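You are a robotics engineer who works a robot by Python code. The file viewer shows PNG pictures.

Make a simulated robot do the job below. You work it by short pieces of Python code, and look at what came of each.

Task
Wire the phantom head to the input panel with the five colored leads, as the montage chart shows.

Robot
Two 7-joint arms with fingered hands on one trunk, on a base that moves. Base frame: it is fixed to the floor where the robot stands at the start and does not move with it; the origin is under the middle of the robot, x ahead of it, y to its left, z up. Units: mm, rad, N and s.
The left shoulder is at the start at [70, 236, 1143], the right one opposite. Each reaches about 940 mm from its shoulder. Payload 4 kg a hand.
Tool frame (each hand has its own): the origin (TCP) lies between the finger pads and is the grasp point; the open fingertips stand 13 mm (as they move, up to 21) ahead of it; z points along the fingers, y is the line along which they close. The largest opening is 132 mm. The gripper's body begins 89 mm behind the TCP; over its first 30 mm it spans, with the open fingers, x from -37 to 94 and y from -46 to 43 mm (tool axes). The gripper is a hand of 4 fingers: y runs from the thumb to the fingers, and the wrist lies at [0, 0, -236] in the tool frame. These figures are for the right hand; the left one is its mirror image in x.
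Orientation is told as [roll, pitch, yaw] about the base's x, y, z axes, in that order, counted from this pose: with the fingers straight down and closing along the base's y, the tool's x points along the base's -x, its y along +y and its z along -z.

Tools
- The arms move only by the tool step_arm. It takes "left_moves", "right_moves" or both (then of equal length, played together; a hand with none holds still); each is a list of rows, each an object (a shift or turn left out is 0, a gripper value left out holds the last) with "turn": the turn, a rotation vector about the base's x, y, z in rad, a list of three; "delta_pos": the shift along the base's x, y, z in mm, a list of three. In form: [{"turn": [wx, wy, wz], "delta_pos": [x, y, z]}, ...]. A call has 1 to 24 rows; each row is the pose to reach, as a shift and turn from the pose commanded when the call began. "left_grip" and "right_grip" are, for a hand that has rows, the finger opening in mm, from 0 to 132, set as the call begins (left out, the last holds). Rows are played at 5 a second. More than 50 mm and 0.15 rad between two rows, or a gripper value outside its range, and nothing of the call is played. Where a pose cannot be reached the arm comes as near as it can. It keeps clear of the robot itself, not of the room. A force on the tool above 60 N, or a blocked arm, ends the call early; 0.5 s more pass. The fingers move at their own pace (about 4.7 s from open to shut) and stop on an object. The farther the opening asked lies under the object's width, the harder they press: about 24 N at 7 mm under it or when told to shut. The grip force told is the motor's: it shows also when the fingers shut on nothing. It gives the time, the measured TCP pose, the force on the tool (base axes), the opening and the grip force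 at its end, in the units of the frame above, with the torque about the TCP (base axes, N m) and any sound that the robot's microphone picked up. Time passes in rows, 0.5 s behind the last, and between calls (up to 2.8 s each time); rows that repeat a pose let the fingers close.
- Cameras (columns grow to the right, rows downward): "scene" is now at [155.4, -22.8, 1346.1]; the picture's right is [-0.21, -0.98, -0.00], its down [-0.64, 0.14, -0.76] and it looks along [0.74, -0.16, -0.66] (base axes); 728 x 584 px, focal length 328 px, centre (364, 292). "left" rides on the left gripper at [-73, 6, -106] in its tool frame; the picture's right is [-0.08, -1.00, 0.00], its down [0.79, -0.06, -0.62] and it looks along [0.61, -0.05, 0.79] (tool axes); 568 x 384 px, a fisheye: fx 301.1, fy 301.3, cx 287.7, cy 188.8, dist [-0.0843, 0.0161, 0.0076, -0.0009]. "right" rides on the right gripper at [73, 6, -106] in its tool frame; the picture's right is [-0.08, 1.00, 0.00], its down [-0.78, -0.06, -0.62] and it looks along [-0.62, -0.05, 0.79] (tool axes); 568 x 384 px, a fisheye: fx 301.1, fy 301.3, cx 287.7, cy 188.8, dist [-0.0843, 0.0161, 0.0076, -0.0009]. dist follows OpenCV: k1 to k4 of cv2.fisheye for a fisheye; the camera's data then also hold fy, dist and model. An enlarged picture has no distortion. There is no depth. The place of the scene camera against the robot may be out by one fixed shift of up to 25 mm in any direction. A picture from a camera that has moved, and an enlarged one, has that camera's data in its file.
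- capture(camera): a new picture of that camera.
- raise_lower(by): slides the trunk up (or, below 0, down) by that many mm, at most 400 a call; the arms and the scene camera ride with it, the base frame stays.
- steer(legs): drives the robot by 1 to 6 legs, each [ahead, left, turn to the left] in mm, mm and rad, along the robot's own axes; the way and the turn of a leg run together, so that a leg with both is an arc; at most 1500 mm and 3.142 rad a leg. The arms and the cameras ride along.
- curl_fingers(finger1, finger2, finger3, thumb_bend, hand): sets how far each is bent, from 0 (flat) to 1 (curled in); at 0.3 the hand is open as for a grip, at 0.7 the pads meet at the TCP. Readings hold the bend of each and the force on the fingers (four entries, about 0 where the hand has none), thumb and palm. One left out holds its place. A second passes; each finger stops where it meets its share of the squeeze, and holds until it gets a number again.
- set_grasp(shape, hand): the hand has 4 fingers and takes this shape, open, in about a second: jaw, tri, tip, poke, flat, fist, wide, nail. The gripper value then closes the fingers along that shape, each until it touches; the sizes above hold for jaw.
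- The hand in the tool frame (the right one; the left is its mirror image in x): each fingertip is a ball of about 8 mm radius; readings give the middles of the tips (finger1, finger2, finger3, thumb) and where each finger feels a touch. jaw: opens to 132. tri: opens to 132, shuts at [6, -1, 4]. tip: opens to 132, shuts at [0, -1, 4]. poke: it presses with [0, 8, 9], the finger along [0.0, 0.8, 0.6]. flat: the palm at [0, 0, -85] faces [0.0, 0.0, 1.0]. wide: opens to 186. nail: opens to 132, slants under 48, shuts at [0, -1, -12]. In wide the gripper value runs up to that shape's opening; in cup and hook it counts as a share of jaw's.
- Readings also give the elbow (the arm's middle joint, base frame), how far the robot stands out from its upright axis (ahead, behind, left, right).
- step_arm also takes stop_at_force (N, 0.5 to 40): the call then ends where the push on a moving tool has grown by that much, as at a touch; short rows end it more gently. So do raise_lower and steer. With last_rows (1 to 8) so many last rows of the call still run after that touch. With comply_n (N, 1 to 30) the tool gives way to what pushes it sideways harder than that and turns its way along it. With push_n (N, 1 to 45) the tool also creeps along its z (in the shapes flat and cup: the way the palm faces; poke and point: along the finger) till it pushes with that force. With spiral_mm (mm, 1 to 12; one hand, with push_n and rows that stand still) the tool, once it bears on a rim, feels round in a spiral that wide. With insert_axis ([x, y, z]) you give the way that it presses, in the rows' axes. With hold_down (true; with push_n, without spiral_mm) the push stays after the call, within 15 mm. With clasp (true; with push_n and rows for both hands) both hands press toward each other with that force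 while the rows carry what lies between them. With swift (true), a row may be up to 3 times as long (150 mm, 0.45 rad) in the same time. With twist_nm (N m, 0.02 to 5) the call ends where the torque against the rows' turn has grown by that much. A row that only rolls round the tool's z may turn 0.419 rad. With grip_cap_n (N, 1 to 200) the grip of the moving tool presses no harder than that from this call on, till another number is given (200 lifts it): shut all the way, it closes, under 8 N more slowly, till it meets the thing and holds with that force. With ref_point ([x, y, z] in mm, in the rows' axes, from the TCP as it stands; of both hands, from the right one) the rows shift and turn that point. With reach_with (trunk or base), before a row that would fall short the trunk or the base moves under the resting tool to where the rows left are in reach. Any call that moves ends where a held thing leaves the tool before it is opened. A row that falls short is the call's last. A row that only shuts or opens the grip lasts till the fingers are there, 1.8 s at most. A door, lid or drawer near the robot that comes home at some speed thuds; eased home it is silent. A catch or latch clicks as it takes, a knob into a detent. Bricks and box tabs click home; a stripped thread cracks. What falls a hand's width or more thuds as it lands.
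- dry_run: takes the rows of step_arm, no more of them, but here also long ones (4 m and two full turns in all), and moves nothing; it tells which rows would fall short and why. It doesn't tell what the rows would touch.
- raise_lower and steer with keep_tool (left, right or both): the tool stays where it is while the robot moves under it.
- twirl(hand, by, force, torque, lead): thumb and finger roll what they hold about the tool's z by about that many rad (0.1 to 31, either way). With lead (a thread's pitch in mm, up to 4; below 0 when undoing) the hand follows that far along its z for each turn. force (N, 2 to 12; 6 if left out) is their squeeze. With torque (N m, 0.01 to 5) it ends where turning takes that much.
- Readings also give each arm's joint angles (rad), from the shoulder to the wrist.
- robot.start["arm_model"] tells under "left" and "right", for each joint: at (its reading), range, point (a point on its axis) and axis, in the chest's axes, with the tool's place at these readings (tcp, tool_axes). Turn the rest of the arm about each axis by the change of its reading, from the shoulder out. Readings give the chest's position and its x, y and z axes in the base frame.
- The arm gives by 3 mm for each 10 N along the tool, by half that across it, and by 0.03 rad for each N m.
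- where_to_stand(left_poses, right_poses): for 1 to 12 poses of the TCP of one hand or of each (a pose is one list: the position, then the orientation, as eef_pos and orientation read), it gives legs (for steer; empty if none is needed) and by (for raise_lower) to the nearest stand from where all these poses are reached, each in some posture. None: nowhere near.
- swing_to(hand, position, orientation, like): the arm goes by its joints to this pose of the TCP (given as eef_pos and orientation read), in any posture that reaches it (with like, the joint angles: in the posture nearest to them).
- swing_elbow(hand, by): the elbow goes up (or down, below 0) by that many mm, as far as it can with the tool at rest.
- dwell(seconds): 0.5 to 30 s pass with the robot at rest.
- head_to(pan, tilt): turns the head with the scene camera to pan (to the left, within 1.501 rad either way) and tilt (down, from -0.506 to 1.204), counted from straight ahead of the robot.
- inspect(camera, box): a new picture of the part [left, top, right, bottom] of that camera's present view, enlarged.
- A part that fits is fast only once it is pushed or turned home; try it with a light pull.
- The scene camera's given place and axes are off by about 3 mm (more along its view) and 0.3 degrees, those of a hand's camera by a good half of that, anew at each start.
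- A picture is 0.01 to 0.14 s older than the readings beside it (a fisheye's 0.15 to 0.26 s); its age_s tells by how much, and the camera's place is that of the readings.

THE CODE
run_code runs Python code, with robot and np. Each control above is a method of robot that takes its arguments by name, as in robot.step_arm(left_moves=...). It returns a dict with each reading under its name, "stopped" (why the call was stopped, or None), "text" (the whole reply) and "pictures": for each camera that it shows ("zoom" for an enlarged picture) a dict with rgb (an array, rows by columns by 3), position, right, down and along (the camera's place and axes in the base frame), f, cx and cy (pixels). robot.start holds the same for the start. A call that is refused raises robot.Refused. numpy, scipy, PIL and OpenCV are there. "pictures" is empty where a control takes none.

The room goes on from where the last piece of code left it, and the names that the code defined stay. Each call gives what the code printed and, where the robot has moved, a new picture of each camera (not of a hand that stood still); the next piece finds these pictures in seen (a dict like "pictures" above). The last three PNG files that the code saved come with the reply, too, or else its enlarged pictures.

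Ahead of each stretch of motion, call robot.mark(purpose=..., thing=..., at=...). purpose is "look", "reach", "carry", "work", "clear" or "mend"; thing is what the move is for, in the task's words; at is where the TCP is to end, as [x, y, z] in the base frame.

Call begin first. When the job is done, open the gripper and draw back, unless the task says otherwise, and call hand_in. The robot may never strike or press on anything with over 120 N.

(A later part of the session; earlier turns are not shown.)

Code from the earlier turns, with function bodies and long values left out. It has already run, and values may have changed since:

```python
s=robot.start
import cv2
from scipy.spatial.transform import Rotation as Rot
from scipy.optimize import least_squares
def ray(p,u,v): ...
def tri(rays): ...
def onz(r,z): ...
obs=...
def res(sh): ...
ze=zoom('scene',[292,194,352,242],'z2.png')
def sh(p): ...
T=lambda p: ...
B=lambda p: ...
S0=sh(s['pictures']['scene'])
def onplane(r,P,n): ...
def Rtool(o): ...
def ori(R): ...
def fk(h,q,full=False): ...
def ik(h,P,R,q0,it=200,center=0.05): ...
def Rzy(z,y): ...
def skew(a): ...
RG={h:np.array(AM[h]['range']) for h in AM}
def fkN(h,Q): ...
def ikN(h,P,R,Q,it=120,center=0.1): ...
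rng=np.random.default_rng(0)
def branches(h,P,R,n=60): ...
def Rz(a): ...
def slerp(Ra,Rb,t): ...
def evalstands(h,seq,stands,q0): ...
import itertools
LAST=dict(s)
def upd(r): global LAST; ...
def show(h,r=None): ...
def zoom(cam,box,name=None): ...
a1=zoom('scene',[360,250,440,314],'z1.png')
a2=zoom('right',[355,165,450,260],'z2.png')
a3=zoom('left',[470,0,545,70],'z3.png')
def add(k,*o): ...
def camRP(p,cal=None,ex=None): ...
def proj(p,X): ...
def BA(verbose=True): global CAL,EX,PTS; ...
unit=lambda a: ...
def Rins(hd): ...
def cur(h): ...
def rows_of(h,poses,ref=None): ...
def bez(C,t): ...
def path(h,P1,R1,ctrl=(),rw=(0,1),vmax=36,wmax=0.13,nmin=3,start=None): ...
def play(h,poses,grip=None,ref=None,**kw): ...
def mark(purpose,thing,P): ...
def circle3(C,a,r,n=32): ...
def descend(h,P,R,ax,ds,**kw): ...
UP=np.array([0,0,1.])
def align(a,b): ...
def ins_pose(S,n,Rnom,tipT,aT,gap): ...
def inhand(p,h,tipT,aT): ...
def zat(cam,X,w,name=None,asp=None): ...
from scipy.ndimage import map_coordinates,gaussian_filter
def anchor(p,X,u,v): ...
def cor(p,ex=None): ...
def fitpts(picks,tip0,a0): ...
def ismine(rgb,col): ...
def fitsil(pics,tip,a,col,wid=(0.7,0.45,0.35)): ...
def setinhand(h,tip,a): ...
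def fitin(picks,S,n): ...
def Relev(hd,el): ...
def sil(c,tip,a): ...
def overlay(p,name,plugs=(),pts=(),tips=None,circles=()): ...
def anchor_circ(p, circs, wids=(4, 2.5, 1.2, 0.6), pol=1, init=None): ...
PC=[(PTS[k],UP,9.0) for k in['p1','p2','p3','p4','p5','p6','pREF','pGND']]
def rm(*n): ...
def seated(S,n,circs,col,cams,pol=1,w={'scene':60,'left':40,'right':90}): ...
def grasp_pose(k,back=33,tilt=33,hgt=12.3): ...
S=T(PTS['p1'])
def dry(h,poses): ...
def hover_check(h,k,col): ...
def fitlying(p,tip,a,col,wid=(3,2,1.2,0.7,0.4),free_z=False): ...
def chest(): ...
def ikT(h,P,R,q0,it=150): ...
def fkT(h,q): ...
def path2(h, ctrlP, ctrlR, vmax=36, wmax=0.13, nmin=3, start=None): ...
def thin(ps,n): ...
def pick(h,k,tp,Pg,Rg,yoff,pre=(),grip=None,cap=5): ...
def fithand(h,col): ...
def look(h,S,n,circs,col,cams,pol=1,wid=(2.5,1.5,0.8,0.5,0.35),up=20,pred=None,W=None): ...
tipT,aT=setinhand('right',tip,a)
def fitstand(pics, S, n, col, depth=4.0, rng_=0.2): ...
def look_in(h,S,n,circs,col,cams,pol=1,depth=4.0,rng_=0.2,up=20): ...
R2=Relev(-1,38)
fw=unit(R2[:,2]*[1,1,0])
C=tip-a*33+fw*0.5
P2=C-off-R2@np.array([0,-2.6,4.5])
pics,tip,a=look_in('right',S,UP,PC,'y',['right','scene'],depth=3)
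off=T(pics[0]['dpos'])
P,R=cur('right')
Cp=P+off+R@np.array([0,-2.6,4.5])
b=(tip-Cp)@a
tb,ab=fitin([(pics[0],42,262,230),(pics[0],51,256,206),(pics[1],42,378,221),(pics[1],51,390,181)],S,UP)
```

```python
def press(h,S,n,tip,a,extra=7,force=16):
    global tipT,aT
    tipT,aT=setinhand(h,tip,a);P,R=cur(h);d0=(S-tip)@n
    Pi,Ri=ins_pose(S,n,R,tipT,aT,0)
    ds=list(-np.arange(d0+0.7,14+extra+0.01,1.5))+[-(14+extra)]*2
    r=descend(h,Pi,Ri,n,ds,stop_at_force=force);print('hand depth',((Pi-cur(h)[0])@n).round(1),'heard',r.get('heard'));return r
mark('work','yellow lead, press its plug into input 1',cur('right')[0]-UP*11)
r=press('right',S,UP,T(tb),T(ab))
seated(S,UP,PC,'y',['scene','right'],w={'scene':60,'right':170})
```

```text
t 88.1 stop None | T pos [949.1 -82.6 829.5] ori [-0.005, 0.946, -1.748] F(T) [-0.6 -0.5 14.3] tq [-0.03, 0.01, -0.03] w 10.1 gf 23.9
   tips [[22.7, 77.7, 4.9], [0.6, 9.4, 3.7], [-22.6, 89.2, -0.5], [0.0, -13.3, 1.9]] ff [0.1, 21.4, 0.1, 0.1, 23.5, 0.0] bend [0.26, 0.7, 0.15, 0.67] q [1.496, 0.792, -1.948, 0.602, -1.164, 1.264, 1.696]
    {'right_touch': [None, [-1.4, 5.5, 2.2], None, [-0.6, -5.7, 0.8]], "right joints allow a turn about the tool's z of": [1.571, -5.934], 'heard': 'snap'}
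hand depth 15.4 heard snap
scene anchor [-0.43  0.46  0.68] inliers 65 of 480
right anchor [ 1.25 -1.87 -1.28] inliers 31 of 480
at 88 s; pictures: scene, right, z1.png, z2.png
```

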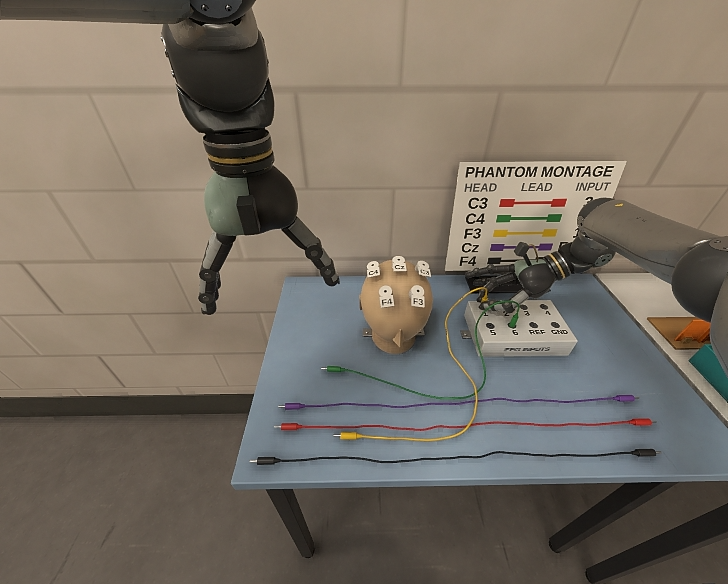

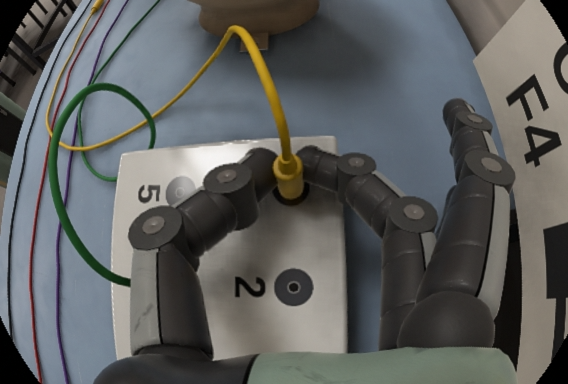

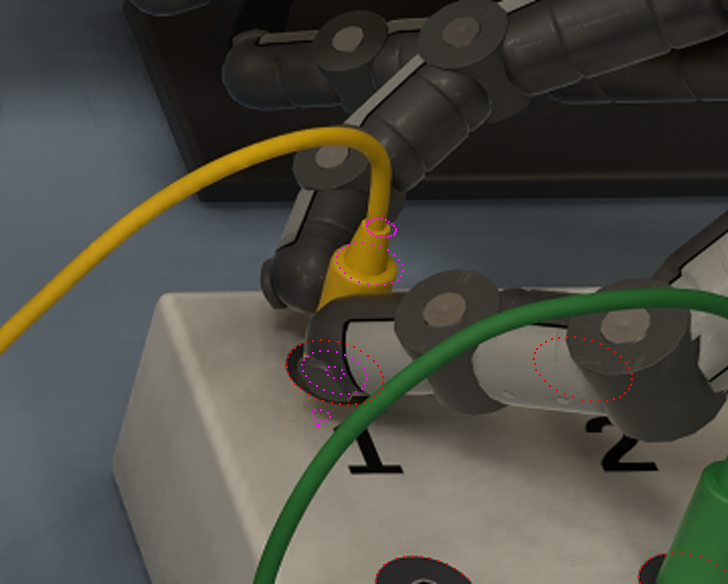

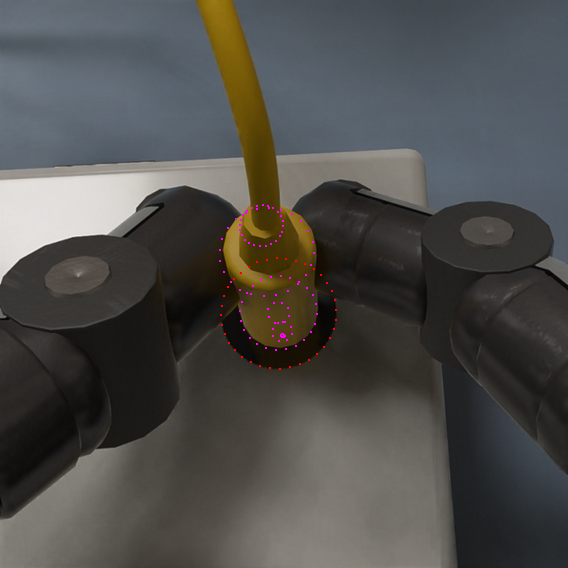

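```python
def tug(h,n,target=-3.0,k=2.0):
    P,R=cur(h);F=T(LAST[h+'_force']);Fn=F@n;d=n*(Fn-target)/k+(F-n*Fn)*0.25
    r=play(h,[(P+d*f,R) for f in(0.35,0.7,0.9,1,1,1)]);print('pull',(T(r[h+'_mean force'])@n).round(1),'moved',((cur(h)[0]-P)@n).round(1));return r
mark('work','yellow lead, light pull on its plug in input 1',cur('right')[0]+UP)
r=tug('right',UP)
def fit_disc(k,picsl,n0):
    C=PTS[k].copy();n=B(unit(n0));rr=11.0
    for p in picsl: p.pop('dpos',None)
    cs_=[]
    for p in picsl:
        o=[q for q in obs[k] if q[0] is p][0];anchor(p,T(C),o[1],o[2]);cs_.append(cor(p));p.pop('dpos')
    Ls=[gaussian_filter(cv2.cvtColor(p['rgb'],cv2.COLOR_RGB2LAB).astype(float),(1,1,0)) for p in picsl]
    for wmm in(2.0,1.2,0.6,0.35):
        E=[];e1=unit(np.cross(n,[0.3,0.9,0.1]));e2=np.cross(n,e1);t=np.linspace(0,2*np.pi,90,endpoint=False);N0=np.outer(np.cos(t),e1)+np.outer(np.sin(t),e2)
        for c,L in zip(cs_,Ls):
            X=C+N0*rr;U=proj(c,X);V=proj(c,X+N0)-U;Tn=proj(c,X+np.cross(n,N0)*0.1)-U;nn=np.c_[Tn[:,1],-Tn[:,0]];nn/=np.linalg.norm(nn,axis=1)[:,None];nn/=np.abs((nn*V).sum(1))[:,None]
            ts=np.linspace(-wmm,wmm,41);G=U[:,None]+V[:,None]*ts[None,:,None]
            val=np.stack([map_coordinates(L[:,:,i],[G[...,1]-.5,G[...,0]-.5],order=1,mode='nearest') for i in range(3)],-1)
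            g=np.linalg.norm(val[:,6:]-val[:,:-6],axis=-1);j=g.argmax(1);ok=(j>0)&(j<34)&(g.max(1)>3)
            E.append((U+V*ts[3:-3][j][:,None],nn,ok))
        def f(x):
            Q=Rot.from_rotvec(x[3]*e1+x[4]*e2).as_matrix();X=C+x[:3]+(N0@Q.T)*(rr+x[5])
            return np.r_[np.concatenate([((proj(c,X)-Ue)*nn).sum(1)[ok] for c,(Ue,nn,ok) in zip(cs_,E)]),x[:3]*0.5]
        r=least_squares(f,np.zeros(6),loss='cauchy',f_scale=0.15);C=C+r.x[:3];n=Rot.from_rotvec(r.x[3]*e1+r.x[4]*e2).as_matrix()@n;rr+=r.x[5]
    print(k,T(C).round(2),'dC',T(C-PTS[k]).round(2),'n',T(n),'tilt',np.degrees(np.arccos(n[2])).round(1),'r',round(rr,2),'med',np.median(np.abs(f(r.x))).round(3));return C,n,rr
HD={}
for k,pl,n0 in[('Cz',[ze,a1,a2,a3],[0,0,1]),('C3',[ze,a1,a2,a3],[0,-.3,1]),('C4',[ze,a1,a3],[0,.3,1]),('F3',[ze,a1,a2,a3],[-.35,-.15,1]),('F4',[ze,a1,a3],[-.35,.15,1])]: HD[k]=fit_disc(k,pl,n0)
for p,nm in((a1,'z1.png'),(a2,'z2.png'),(a3,'z3.png')): overlay(p,nm,circles=list(HD.values()))
```

```text
t 89.9 stop None | T pos [949.3 -82.6 829.8] ori [-0.01, 0.941, -1.752] F(T) [-1.3  1.2  1.1] tq [0.01, -0.01, -0.02] w 10.0 gf 24.4
   tips [[22.7, 77.7, 4.9], [0.6, 9.4, 3.7], [-22.6, 89.2, -0.5], [0.0, -13.3, 1.9]] ff [0.1, 20.6, 0.0, 0.0, 21.8, 0.0] bend [0.26, 0.7, 0.15, 0.67] q [1.506, 0.801, -1.936, 0.62, -1.187, 1.241, 1.689]
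    {'left_mean force': [-0.08, 0.27, -0.23], 'right_mean force': [-0.19, 0.47, 0.18], 'right_touch': [None, [-0.4, 5.1, 2.1], None, [-1.0, -5.8, 1.1]], "right joints allow a turn about the tool's z of": [1.571, -5.934]}
pull 0.2 moved 0.3
Cz [927.89 122.31 961.66] dC [-0.2  -0.04 -0.63] n [-0.103  0.003  0.995] tilt 5.9 r 12.32 med 0.091
C3 [930.14  71.38 947.62] dC [ 0.16  0.4  -0.73] n [-0.088 -0.27   0.959] tilt 16.5 r 12.31 med 0.105
C4 [930.01 173.3  947.3 ] dC [-0.24 -0.12 -0.81] n [-0.104  0.283  0.953] tilt 17.6 r 12.31 med 0.074
F3 [856.39  92.13 941.44] dC [ 0.37  0.26 -0.77] n [-0.4   -0.174  0.9  ] tilt 25.9 r 12.28 med 0.081
F4 [856.67 152.33 941.12] dC [-0.   -0.   -0.64] n [-0.397  0.189  0.898] tilt 26.1 r 12.28 med 0.08
at 90 s; pictures: scene, z1.png, z2.png, z3.png
```

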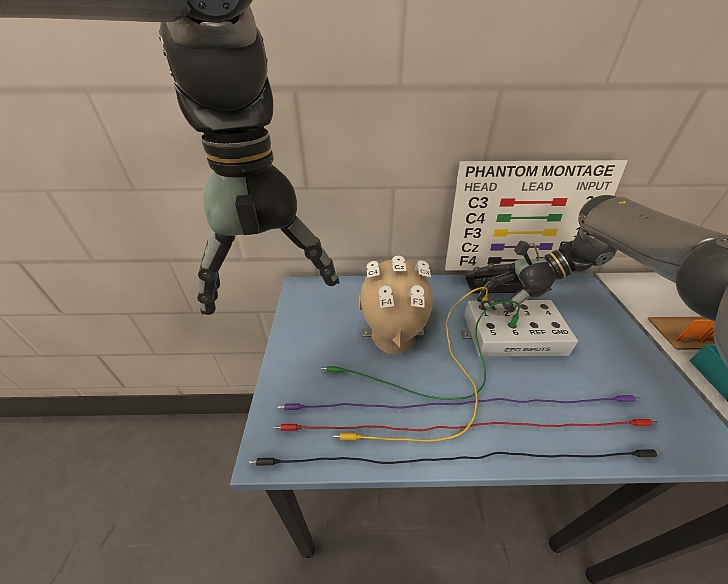

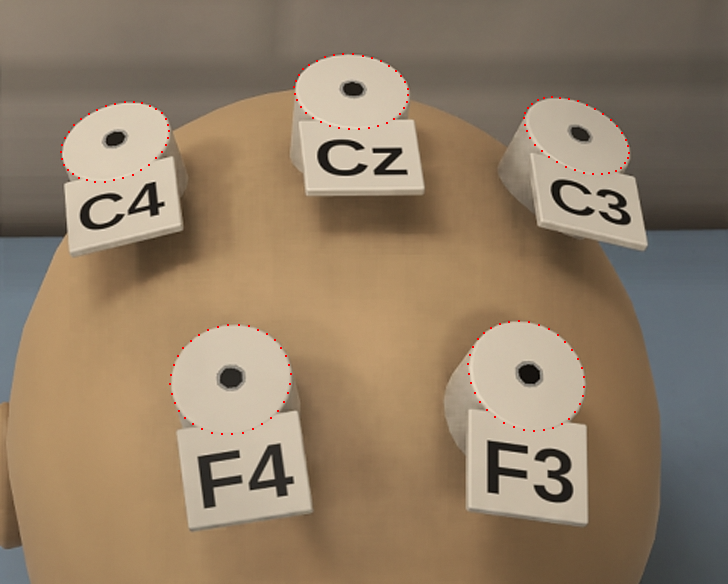

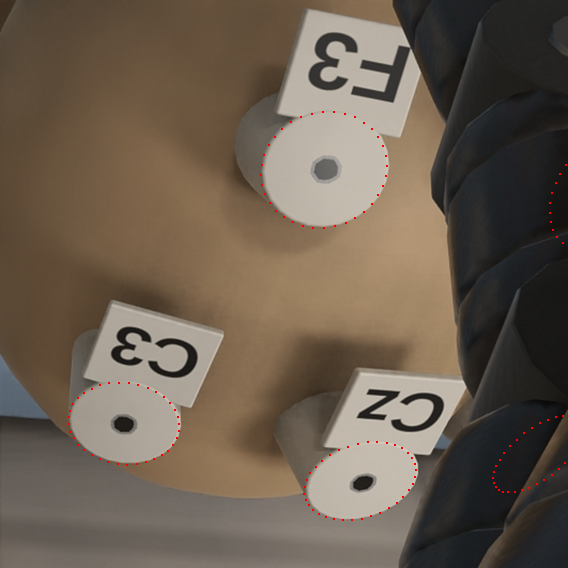

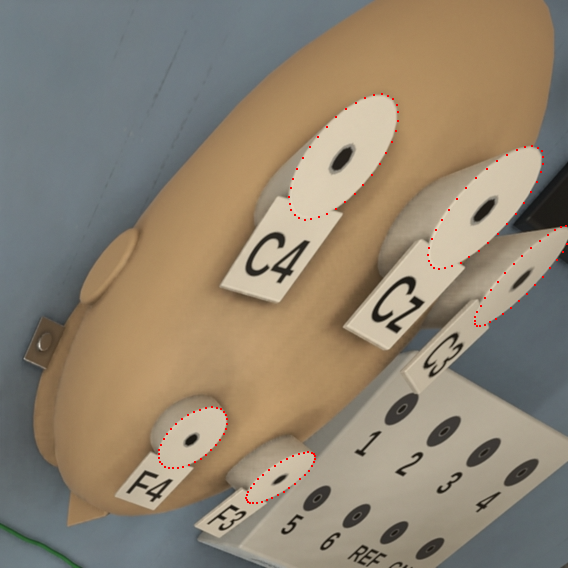

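```python
P,R=cur('right')
r=play('right',[(P+UP*d,R) for d in(1.2,2,2,2)]);print(r['right_mean force'])
NH=dict(Cz=unit([-.1,0,.995]),C3=unit([-.095,-.277,.956]),C4=unit([-.095,.277,.956]),F3=unit([-.398,-.182,.899]),F4=unit([-.398,.182,.899]))
HC=[(HD[k][0],B(NH[k]),12.3) for k in NH]
def RelevL(hd,el,n=UP):
    e=np.radians(el);return align(UP,n)@Rz(np.radians(hd))@Rzy([0,-np.cos(e),-np.sin(e)],[1,0,0])
jobs=[('yL','F3'),('rL','C3'),('pL','Cz'),('gL','C4'),('kL','F4')]
def seqL(hd):
    seq=[]
    for k,sk in jobs:
        Pg,Rg,tT,aT_=grasp_pose(k,32,30);Pi,Ri=ins_pose(T(PTS[sk]),NH[sk],RelevL(hd,30,NH[sk]),tT,aT_,0)
        m1=('m',Pg*0.75+Pi*0.25+[0,0,110],slerp(Rg,Ri,.33));m2=('m',Pg*0.3+Pi*0.7+[0,0,120],slerp(Rg,Ri,.67))
        seq+=[('g',Pg+[0,0,40],Rg),('g',Pg,Rg),m1,m2,('i',Pi,Ri),m2,m1]
    return seq
stands=[(u,v,z,hh) for u,v,z,hh in itertools.product([200,258],[180,120,0,-120,-200],[1142],[0.19,0.45,-0.15])]
for nm,q0 in(('neg',[2.0,0.2,-2.3,2.0,-1.2,0.1,-2.8]),('pos',[1.9,0.69,-2.3,2.1,-1.2,0.1,2.6]),('up',[-0.7,2.2,0.2,1.9,-1.15,-0.1,2.4])):
  for hd in(0,25):
    M,Qs=evalstands('left',seqL(hd),stands,q0)
    o=list(np.argsort(-M.min(1))[:3])+[stands.index((258,180,1142,0.19))]
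    for i in o: print(nm,hd,stands[i],M[i].reshape(5,7).min(0).round(2))
```

```text
t 90.8 stop None | T pos [949.9 -83.2 833.5] ori [-0.008, 0.942, -1.75] F(T) [-0.7 -0.6 -0.6] tq [-0.01, -0.02, 0.0] w 10.0 gf 24.2
   tips [[22.7, 77.7, 4.9], [0.6, 9.4, 3.7], [-22.6, 89.2, -0.5], [0.0, -13.3, 1.9]] ff [0.0, 20.3, 0.0, 0.1, 20.7, 0.1] bend [0.26, 0.7, 0.15, 0.67] q [1.51, 0.806, -1.929, 0.627, -1.196, 1.234, 1.686]
    {'left_mean force': [-0.33, -0.11, -0.26], 'right_mean force': [0.43, 0.14, -1.3], 'right_touch': [None, [-1.3, 5.0, 2.7], None, [-1.4, -6.5, 0.8]], "right joints allow a turn about the tool's z of": [1.571, -5.934]}
[0.43, 0.14, -1.3]
neg 0 (258, 120, 1142, 0.19) [-1.89 -2.06 -0.99 -0.98 -1.42 -0.98 -0.99]
neg 0 (200, 120, 1142, -0.15) [-2.03 -2.07 -1.86 -1.73 -2.12 -1.73 -1.86]
neg 0 (200, 180, 1142, -0.15) [-2.05 -2.14 -1.3  -1.18 -1.93 -1.18 -1.3 ]
neg 0 (258, 180, 1142, 0.19) [-2.24 -2.44 -0.38 -0.4  -1.25 -0.4  -0.38]
neg 25 (258, 120, 1142, -0.15) [-0.96 -0.97 -0.61 -0.69 -2.03 -0.68 -0.61]
neg 25 (258, 120, 1142, 0.19) [-1.89 -2.06 -0.36 -0.25 -1.54 -0.24 -0.35]
neg 25 (200, 120, 1142, -0.15) [-2.03 -2.07 -1.11 -0.82 -1.94 -0.8  -1.11]
neg 25 (258, 180, 1142, 0.19) [-2.24 -2.44 -0.05 -0.1  -1.34 -0.09 -0.05]
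pos 0 (258, -120, 1142, 0.19) [ 0.01  0.02  0.06  0.18 -0.34  0.18  0.06]
pos 0 (258, 0, 1142, 0.19) [-0.37 -0.38  0.14  0.22  0.03  0.21  0.14]
pos 0 (200, 0, 1142, -0.15) [-0.55 -0.56 -0.15  0.14  0.16  0.14 -0.16]
pos 0 (258, 180, 1142, 0.19) [-1.12 -1.22 -0.13  0.2   0.01  0.2  -0.13]
pos 25 (258, -120, 1142, 0.19) [0.01 0.02 0.07 0.21 0.41 0.2  0.06]
pos 25 (258, -200, 1142, 0.19) [-0.01 -0.    0.02  0.19  0.04  0.19  0.01]
pos 25 (200, 0, 1142, 0.19) [-0.02 -0.05  0.12  0.2   0.31  0.19  0.12]
pos 25 (258, 180, 1142, 0.19) [-1.12 -1.22 -0.86 -0.23  0.33 -0.23 -0.86]
up 0 (258, 0, 1142, -0.15) [-0.98 -1.3  -0.13  0.17 -1.92  0.17 -0.13]
up 0 (258, -200, 1142, -0.15) [ 0.12  0.09  0.28  0.26 -2.57  0.26  0.28]
up 0 (258, -120, 1142, -0.15) [-0.36 -0.38  0.19  0.26 -2.63  0.26  0.19]
up 0 (258, 180, 1142, 0.19) [-5.64 -5.78 -3.54 -3.94 -4.5  -3.94 -3.54]
up 25 (258, -120, 1142, -0.15) [-0.36 -0.38  0.12  0.28 -0.31  0.28  0.12]
up 25 (258, 0, 1142, -0.15) [-0.98 -1.3  -0.65 -0.22 -0.46 -0.23 -1.15]
up 25 (258, -200, 1142, -0.15) [ 0.12  0.09  0.22  0.4  -1.3   0.39  0.22]
up 25 (258, 180, 1142, 0.19) [-5.64 -5.78 -3.39 -3.31 -4.04 -3.31 -3.39]
at 91 s; pictures: scene
```

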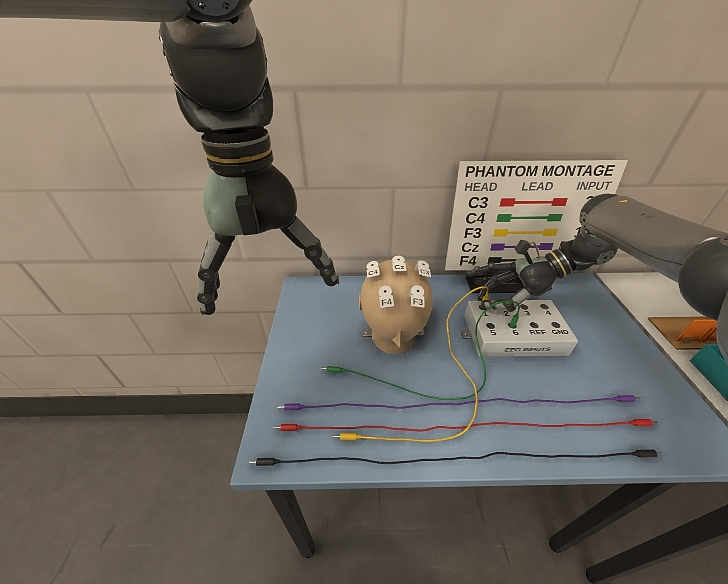

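```python
seated(S,UP,PC,'y',['scene','right'],w={'scene':60,'right':170})
```

```text
scene anchor [-0.52  0.48  0.73] inliers 76 of 480
right anchor [ 1.19 -2.29 -0.06] inliers 40 of 480
at 91 s; pictures: z1.png, z2.png
```

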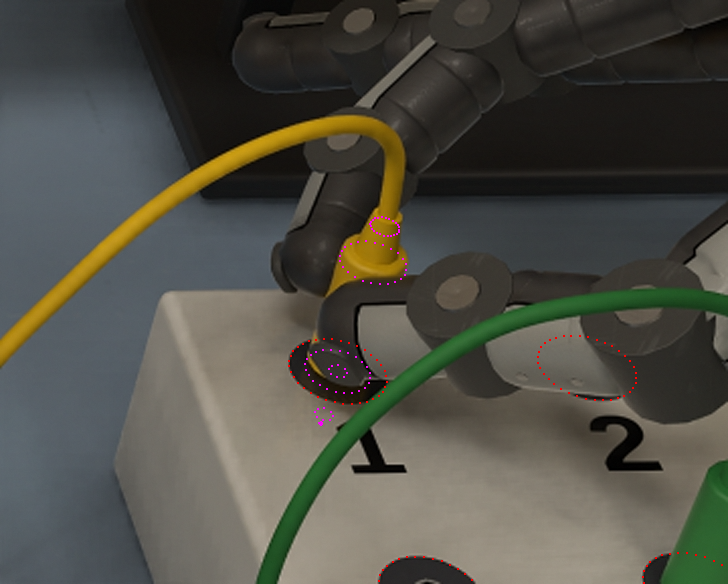

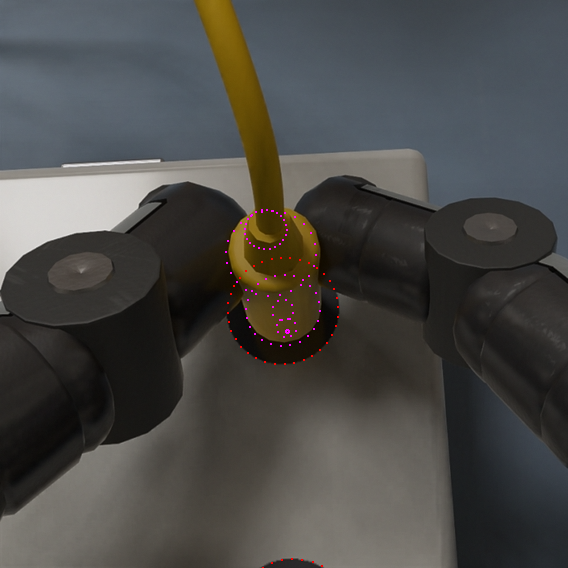

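```python
P,R=cur('right')
mark('mend','yellow lead, lift its plug clear of input 1 and press it home again',P-UP*3)
r=play('right',[(P+UP*d,R) for d in(1.5,3.5,6,8.5,10.5,12,12)])
pics,tip,a=look('right',S,UP,PC,'y',['right','scene'],pred=(B(S+UP*1.5),-UP),wid=(1.5,0.8,0.5,0.35))
```

```text
t 93.2 stop None | T pos [948.4 -83.5 845.8] ori [-0.01, 0.942, -1.752] F(T) [-0.3  0.6 -0.3] tq [-0.03, 0.0, 0.0] w 10.0 gf 23.7
   tips [[22.7, 77.7, 4.9], [0.6, 9.4, 3.7], [-22.6, 89.2, -0.5], [0.0, -13.3, 1.9]] ff [0.0, 20.5, 0.0, 0.1, 21.3, 0.1] bend [0.26, 0.7, 0.15, 0.67] q [1.536, 0.819, -1.929, 0.646, -1.222, 1.225, 1.682]
    {'right_touch': [None, [-2.0, 4.8, 2.1], None, [-0.7, -5.5, 1.3]], "right joints allow a turn about the tool's z of": [1.571, -5.934], 'heard': 'pop'}
right anchor [ 0.35 -1.84 -0.33] inliers 54 of 480
scene anchor [0.21 0.21 0.02] inliers 123 of 480
edges [10, 34] med 0.039 dr [-0.013  0.037  0.11 ] moved [-1.59 -0.89  0.17] [-0.016 -0.027  0.   ]
tip-S [-1.59 -0.89  1.67] along 1.67 lat [-1.59 -0.89  0.  ] axis [-0.016 -0.027 -1.   ] err deg 1.8
at 93 s; pictures: scene, right, z1.png, z2.png
```

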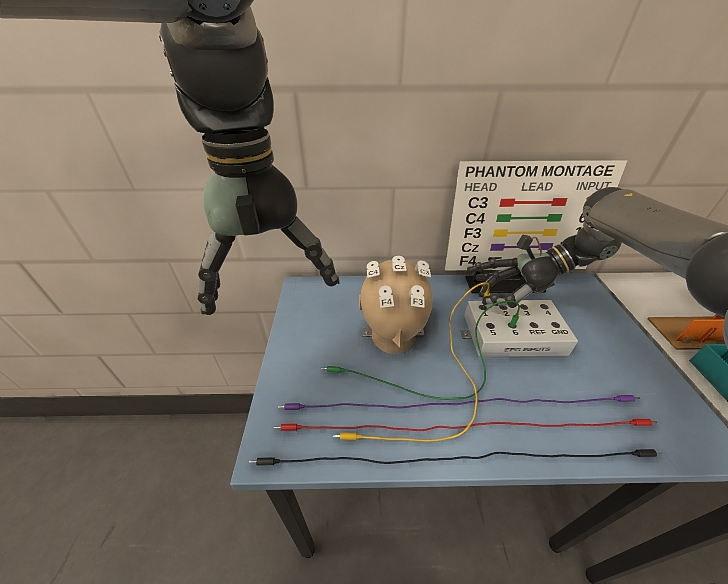

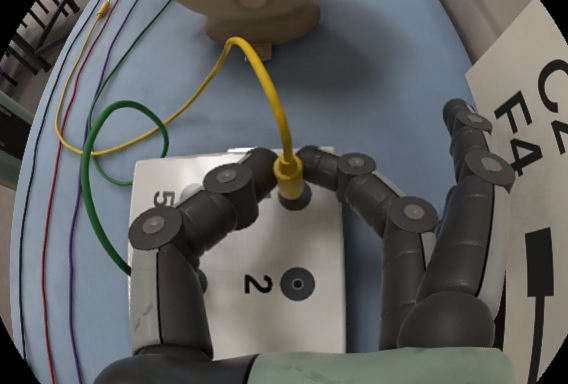

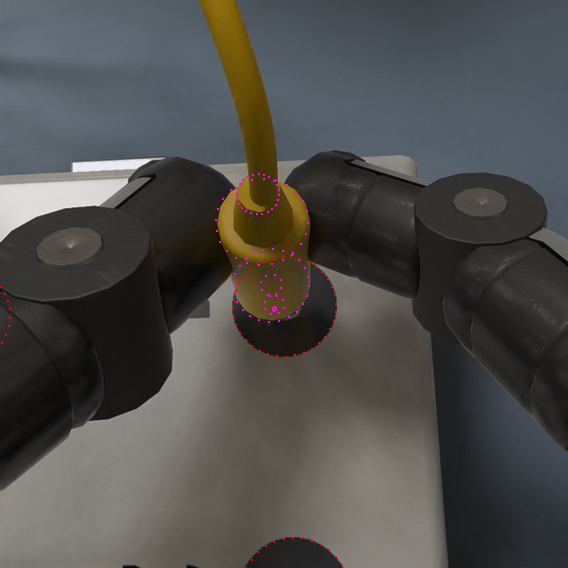

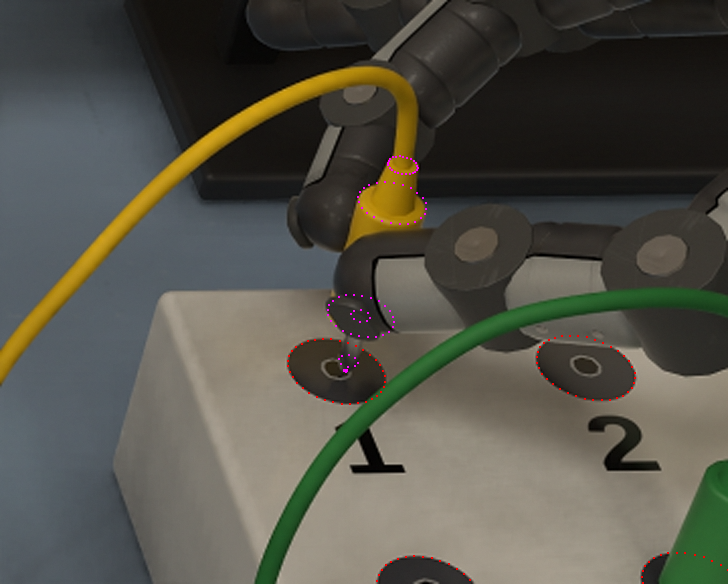

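```python
tipT,aT=setinhand('right',tip,a)
P,R=cur('right');Pi,Ri=ins_pose(S,UP,R,tipT,aT,0)
r=descend('right',Pi,Ri,UP,[1.7,1.4,0.7,-0.5,-2,-3.5,-5,-6.5,-6.5,-6.5],stop_at_force=8)
pics,tip,a=look('right',S,UP,PC,'y',['right','scene'],pred=(B(S-UP*((Pi-cur('right')[0])[2]-0.5)),-UP),wid=(1.5,0.8,0.5,0.35))
```

```text
t 95.3 stop None | T pos [949.4 -83.9 838.8] ori [0.016, 0.965, -1.729] F(T) [-0.3  0.8  3.5] tq [0.0, 0.04, 0.02] w 10.0 gf 24.3
   tips [[22.7, 77.7, 4.9], [0.6, 9.4, 3.7], [-22.6, 89.2, -0.5], [0.0, -13.3, 1.9]] ff [0.0, 20.4, 0.0, 0.0, 21.8, 0.1] bend [0.26, 0.7, 0.15, 0.67] q [1.511, 0.81, -1.934, 0.621, -1.182, 1.265, 1.682]
    {'left_mean force': [-0.13, 0.37, -0.03], 'right_mean force': [-0.36, 0.43, 2.54], 'right_touch': [None, [-0.1, 5.1, 1.8], None, [-1.3, -6.4, 1.1]], "right joints allow a turn about the tool's z of": [1.571, -6.109]}
right anchor [ 0.86 -3.06 -0.79] inliers 53 of 480
scene anchor [-0.31  0.41  0.54] inliers 103 of 480
edges [7, 16] med 0.042 dr [-0.038  0.     0.275] moved [ 0.53 -0.32 -0.27] [ 0.012 -0.03   0.001]
tip-S [ 0.53 -0.32 -5.2 ] along -5.2 lat [ 0.53 -0.32  0.  ] axis [ 0.012 -0.03  -0.999] err deg 1.8
at 95 s; pictures: scene, right, z1.png, z2.png
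```

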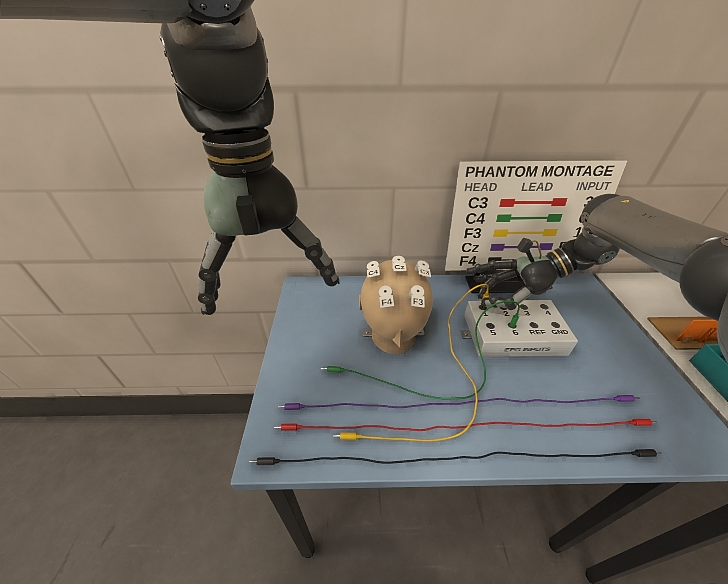

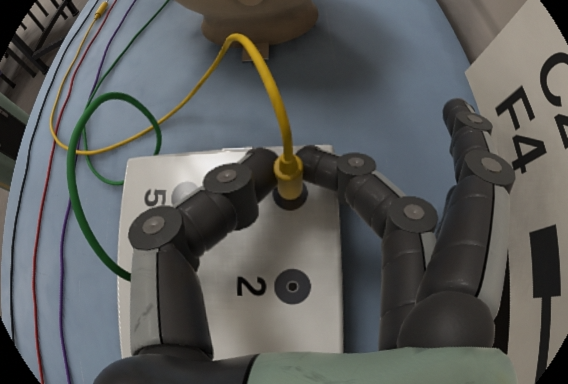

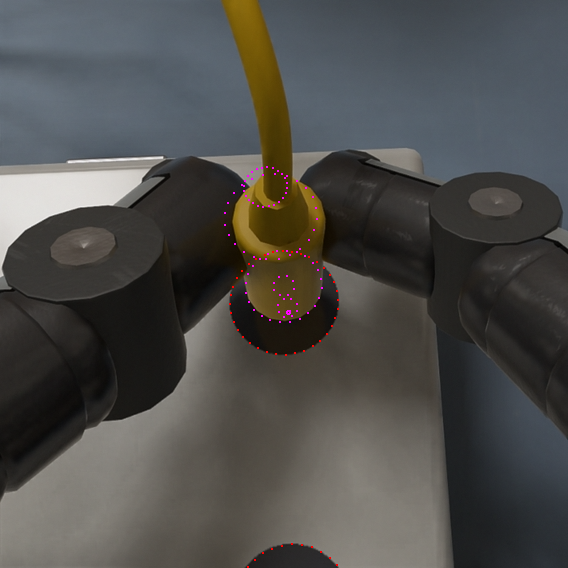

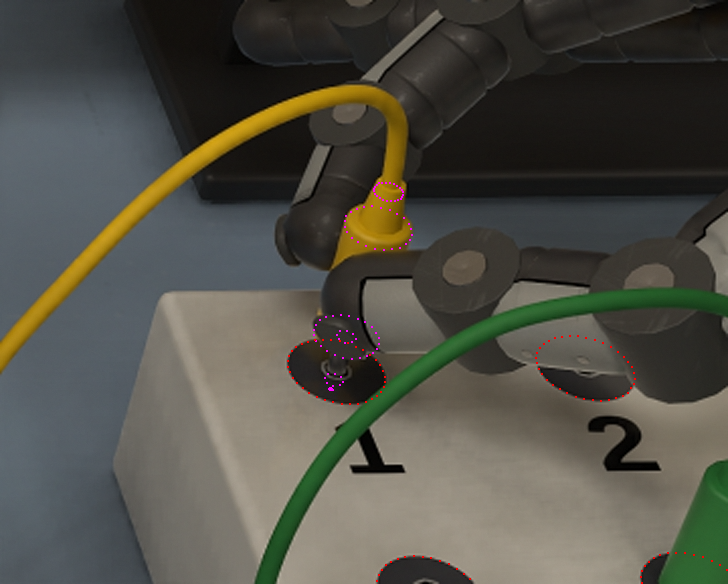

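```python
P,R=cur('right')
r=play('right',[(P-UP*d,R) for d in list(np.arange(1.5,14,1.5))+[14,14,14]],stop_at_force=15)
def tug(h,n,pull=1.5):
    P,R=cur(h);F=T(LAST[h+'_mean force']);Fn=F@n;D=Fn/2.0
    ds=[D*0.35,D*0.65,D*0.85]+list(D+np.arange(0,3.3,0.4))
    r=play(h,[(P+n*d+(F-n*Fn)*0.25,R) for d in ds],stop_at_force=Fn+pull)
    print('F0',Fn.round(1),'pull now',(T(r[h+'_force'])@n).round(1),'moved',((cur(h)[0]-P)@n).round(1));return r
if r.get('heard')=='snap' and r['stopped'] is None:
    mark('work','yellow lead, light pull on its plug in input 1',cur('right')[0]+UP)
    r=tug('right',UP)
seated(S,UP,PC,'y',['scene','right'],w={'scene':60,'right':170})
```

```text
t 97.9 stop None | T pos [948.8 -82.  829.5] ori [0.023, 0.973, -1.725] F(T) [-0.8 -0.9 12.1] tq [0.0, 0.03, 0.0] w 10.1 gf 24.7
   tips [[22.7, 77.7, 4.9], [0.6, 9.4, 3.7], [-22.6, 89.2, -0.5], [0.0, -13.3, 1.9]] ff [0.0, 20.6, 0.0, 0.0, 23.3, 0.0] bend [0.26, 0.7, 0.15, 0.67] q [1.484, 0.798, -1.941, 0.599, -1.147, 1.286, 1.689]
    {'left_mean force': [0.1, -0.13, 0.16], 'right_mean force': [-1.85, -0.05, 12.64], 'right_touch': [None, [-0.6, 5.2, 1.6], None, [-0.6, -5.8, 1.1]], "right joints allow a turn about the tool's z of": [1.571, -6.109], 'heard': 'snap'}
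t 100.5 stop None | T pos [949.7 -82.8 831.1] ori [0.015, 0.968, -1.731] F(T) [-0.1 -0.4 -6.5] tq [0.03, -0.01, -0.02] w 10.0 gf 23.8
   tips [[22.7, 77.7, 4.9], [0.6, 9.4, 3.7], [-22.6, 89.2, -0.5], [0.0, -13.3, 1.9]] ff [0.0, 20.0, 0.1, 0.0, 21.5, 0.0] bend [0.26, 0.7, 0.15, 0.67] q [1.494, 0.806, -1.929, 0.614, -1.169, 1.265, 1.682]
    {'right_touch': [None, [-0.1, 4.5, 1.7], None, [-1.2, -6.1, 1.2]], "right joints allow a turn about the tool's z of": [1.571, -6.109]}
F0 12.6 pull now -6.5 moved 1.6
scene anchor [0.04 0.27 0.15] inliers 66 of 480
right anchor [ 0.77 -3.7   0.35] inliers 39 of 480
at 101 s; pictures: scene, right, z1.png, z2.png
```

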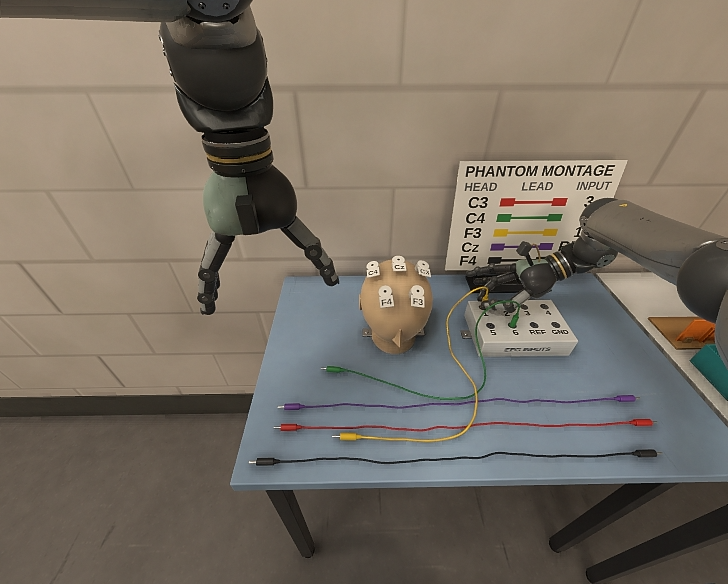

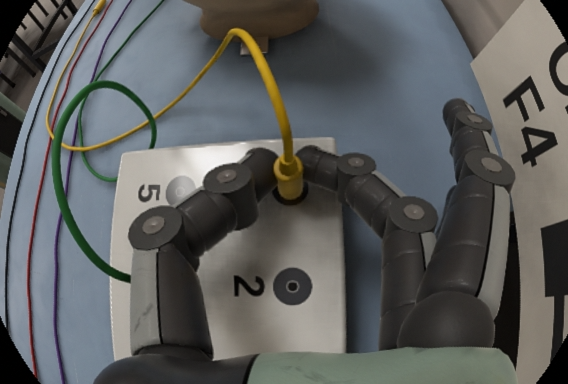

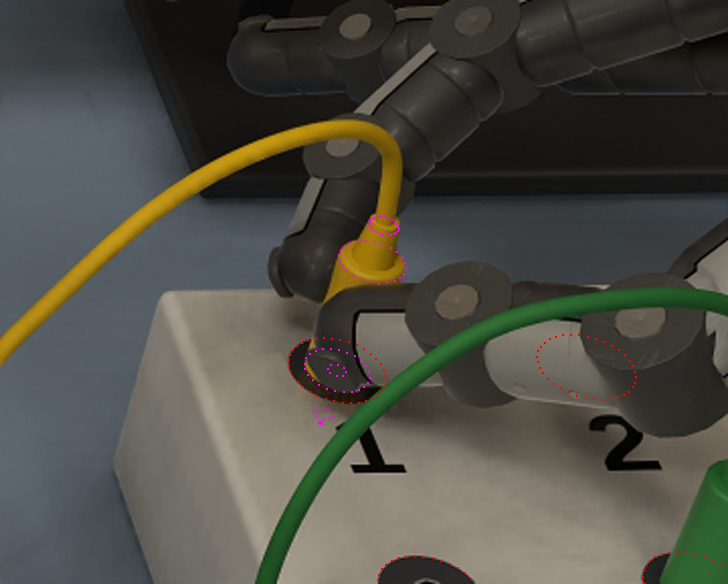

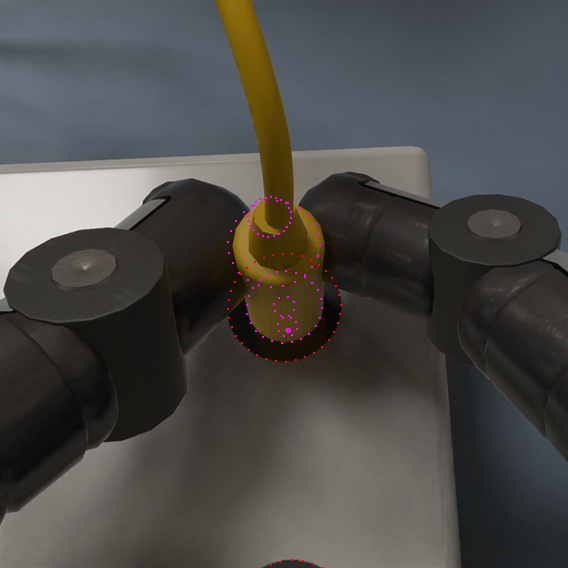

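```python
P,R=cur('right')
r=play('right',[(P-UP*d,R) for d in(2.5,5,6.5,6.5)])
def release(h,n,end,Rend,ctrl=None,**kw):
    P,R=cur(h);Fn=T(LAST[h+'_force'])@n;P1=P+n*max(0,Fn/2);bk=-R[:,2]
    ps=[(P,R),(P,R),(P1,R)]+path2(h,ctrl or [P1+bk*50+n*20,end],[R,Rend],start=(P1,R),**kw)
    return ps
P,R=cur('right')
Pend=np.array([800,-290,990.]);Rend=Relev(20,62)
ps=release('right',UP,Pend,Rend,ctrl=[P+[0,-70,80],P+[-10,-160,160],Pend],vmax=28);print(len(ps));rr=dry('right',ps)
if rr['text'].startswith('every') and r.get('heard') is None:
    mark('clear','yellow lead, let go of its plug in input 1',Pend)
    r=play('right',ps,grip=22)
    seated(S,UP,PC,'y',['scene'])
```

```text
t 101.4 stop None | T pos [950.9 -82.9 829.2] ori [0.02, 0.971, -1.727] F(T) [-1.9 -0.7  5.3] tq [0.01, 0.06, 0.03] w 10.1 gf 24.2
   tips [[22.7, 77.7, 4.9], [0.6, 9.4, 3.7], [-22.6, 89.2, -0.5], [0.0, -13.3, 1.9]] ff [0.0, 19.8, 0.1, 0.0, 23.6, 0.1] bend [0.26, 0.7, 0.15, 0.67] q [1.489, 0.798, -1.943, 0.6, -1.15, 1.285, 1.689]
    {'right_touch': [None, [-1.3, 4.6, 1.7], None, [-1.1, -5.8, 1.5]], "right joints allow a turn about the tool's z of": [1.571, -6.109]}
18
right hand would fall short: row 16, 17, 18 (row 16: joint 3, 5 at its end (1 is at the shoulder); short by 27.0 mm and 0.07 rad; another posture of the arm reaches the last pose; with reach_with the robot looks for a place from which the rows are in reach)
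at 101 s; pictures: scene
```

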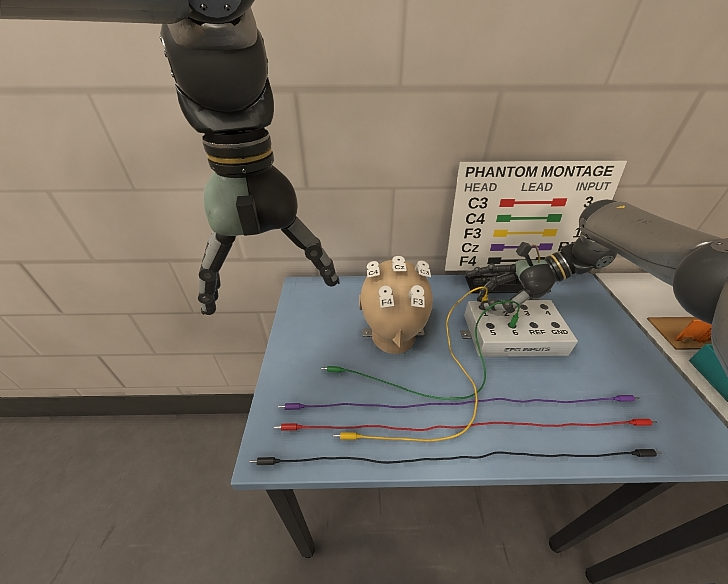

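```python
for Pend,Rend in[([780,-250,985.],Relev(40,42)),([800,-250,975.],Relev(45,35))]:
    Pend=np.array(Pend);ps=release('right',UP,Pend,Rend,ctrl=[P+[0,-70,80],P+[-10,-150,150],Pend],vmax=28);rr=dry('right',ps)
    if rr['text'].startswith('every'):
        mark('clear','yellow lead, let go of its plug in input 1',Pend)
        r=play('right',ps,grip=22);seated(S,UP,PC,'y',['scene']);break
S0['cam']='scene';S0['position']=s['pictures']['scene']['position']
print([T(onz(ray(cor(S0),*q),755)).round() for q in[(675,275),(697,280),(662,262),(560,300),(620,370)]])
def best_margin(h,P,R,stands,q0,n=10):
    st=np.repeat(np.array(stands,float),n,0);Rb=Rot.from_euler('z',st[:,3:4]).as_matrix().transpose(0,2,1)
    Q=np.array(q0)+rng.normal(0,0.3,(len(st),7));Q=np.clip(Q,RG[h][:,0],RG[h][:,1])
    Q,e1,e2,_=ikN(h,(Rb@(P-st[:,:3])[:,:,None])[:,:,0],Rb@R,Q,it=40,center=0.02)
    mg=np.minimum(Q-RG[h][:,0],RG[h][:,1]-Q);mg[:,3]=np.minimum(mg[:,3],Q[:,3]-0.5)
    return (mg.min(1)-e1/100-e2*3).reshape(-1,n).max(1)
stands=list(itertools.product([200,240,280],[-40,-100,-160,-220],[1080,1142,1220],[0.19,0.35,0.5]))
Ms=[]
for k,sk in jobs:
    Pg,Rg,tT,aT_=grasp_pose(k,32,30);Ms.append(best_margin('left',Pg,Rg,stands,[1.9,0.69,-2.3,1.9,-1.2,0.1,2.6]))
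for k,sk in jobs:
    Pi,Ri=ins_pose(T(PTS[sk]),NH[sk],RelevL(15,30,NH[sk]),tT,aT_,0);Ms.append(best_margin('left',Pi,Ri,stands,[1.6,0.7,-1.6,1.0,-1.1,1.0,2.2]))
Ms=np.array(Ms).T
for i in np.argsort(-Ms.min(1))[:12]: print(stands[i],Ms[i].round(2))
```

```text
every row is in reach
t 107.3 stop None | T pos [ 777.1 -250.7  984. ] ori [0.005, 0.832, -2.455] F(T) [-0.   0.1 -0.4] tq [-0.01, -0.01, -0.02] w 22.9 gf 0.0
   tips [[22.8, 102.3, -13.2], [0.1, 19.2, 5.4], [-23.2, 102.4, -12.3], [0.2, -21.6, 2.9]] ff [0.1, 0.0, 0.0, 0.0, 0.0, 0.1] bend [0.01, 0.64, 0.01, 0.63] q [1.915, 1.922, -1.569, 1.834, -1.253, 0.513, 2.541]
    {"right joints allow a turn about the tool's z of": [0.349, -5.76]}
scene anchor [0.18 0.22 0.07] inliers 136 of 480
[array([ 879., -887.,  755.]), array([ 855., -932.,  755.]), array([ 943., -894.,  755.]), array([ 777., -506.,  755.]), array([ 555., -531.,  755.])]
(280, -160, 1220, 0.19) [0.12 0.2  0.21 0.22 0.17 0.76 0.63 0.59 0.19 0.88]
(240, -40, 1080, 0.35) [0.1  0.19 0.13 0.13 0.15 0.61 0.41 0.32 0.15 0.73]
(200, -40, 1080, 0.19) [0.1  0.15 0.14 0.1  0.13 0.61 0.35 0.32 0.11 0.74]
(240, -40, 1142, 0.35) [0.09 0.15 0.17 0.12 0.15 0.67 0.44 0.32 0.09 0.8 ]
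(280, -160, 1142, 0.19) [0.09 0.13 0.15 0.17 0.1  0.71 0.52 0.61 0.34 0.84]
(280, -100, 1080, 0.35) [0.08 0.16 0.15 0.17 0.15 0.61 0.44 0.52 0.27 0.74]
(240, -100, 1080, 0.19) [0.08 0.13 0.13 0.13 0.09 0.62 0.44 0.5  0.28 0.75]
(280, -100, 1142, 0.35) [0.08 0.18 0.18 0.17 0.14 0.67 0.49 0.5  0.22 0.81]
(240, -100, 1142, 0.19) [0.08 0.15 0.14 0.16 0.12 0.7  0.49 0.54 0.23 0.82]
(240, -100, 1220, 0.19) [0.11 0.19 0.2  0.21 0.17 0.8  0.6  0.49 0.05 0.85]
(280, -160, 1080, 0.19) [0.1  0.1  0.12 0.15 0.04 0.65 0.5  0.55 0.33 0.74]
(280, -100, 1220, 0.35) [0.11 0.2  0.21 0.2  0.18 0.82 0.6  0.48 0.04 0.86]
at 107 s; pictures: scene, right, z1.png
```

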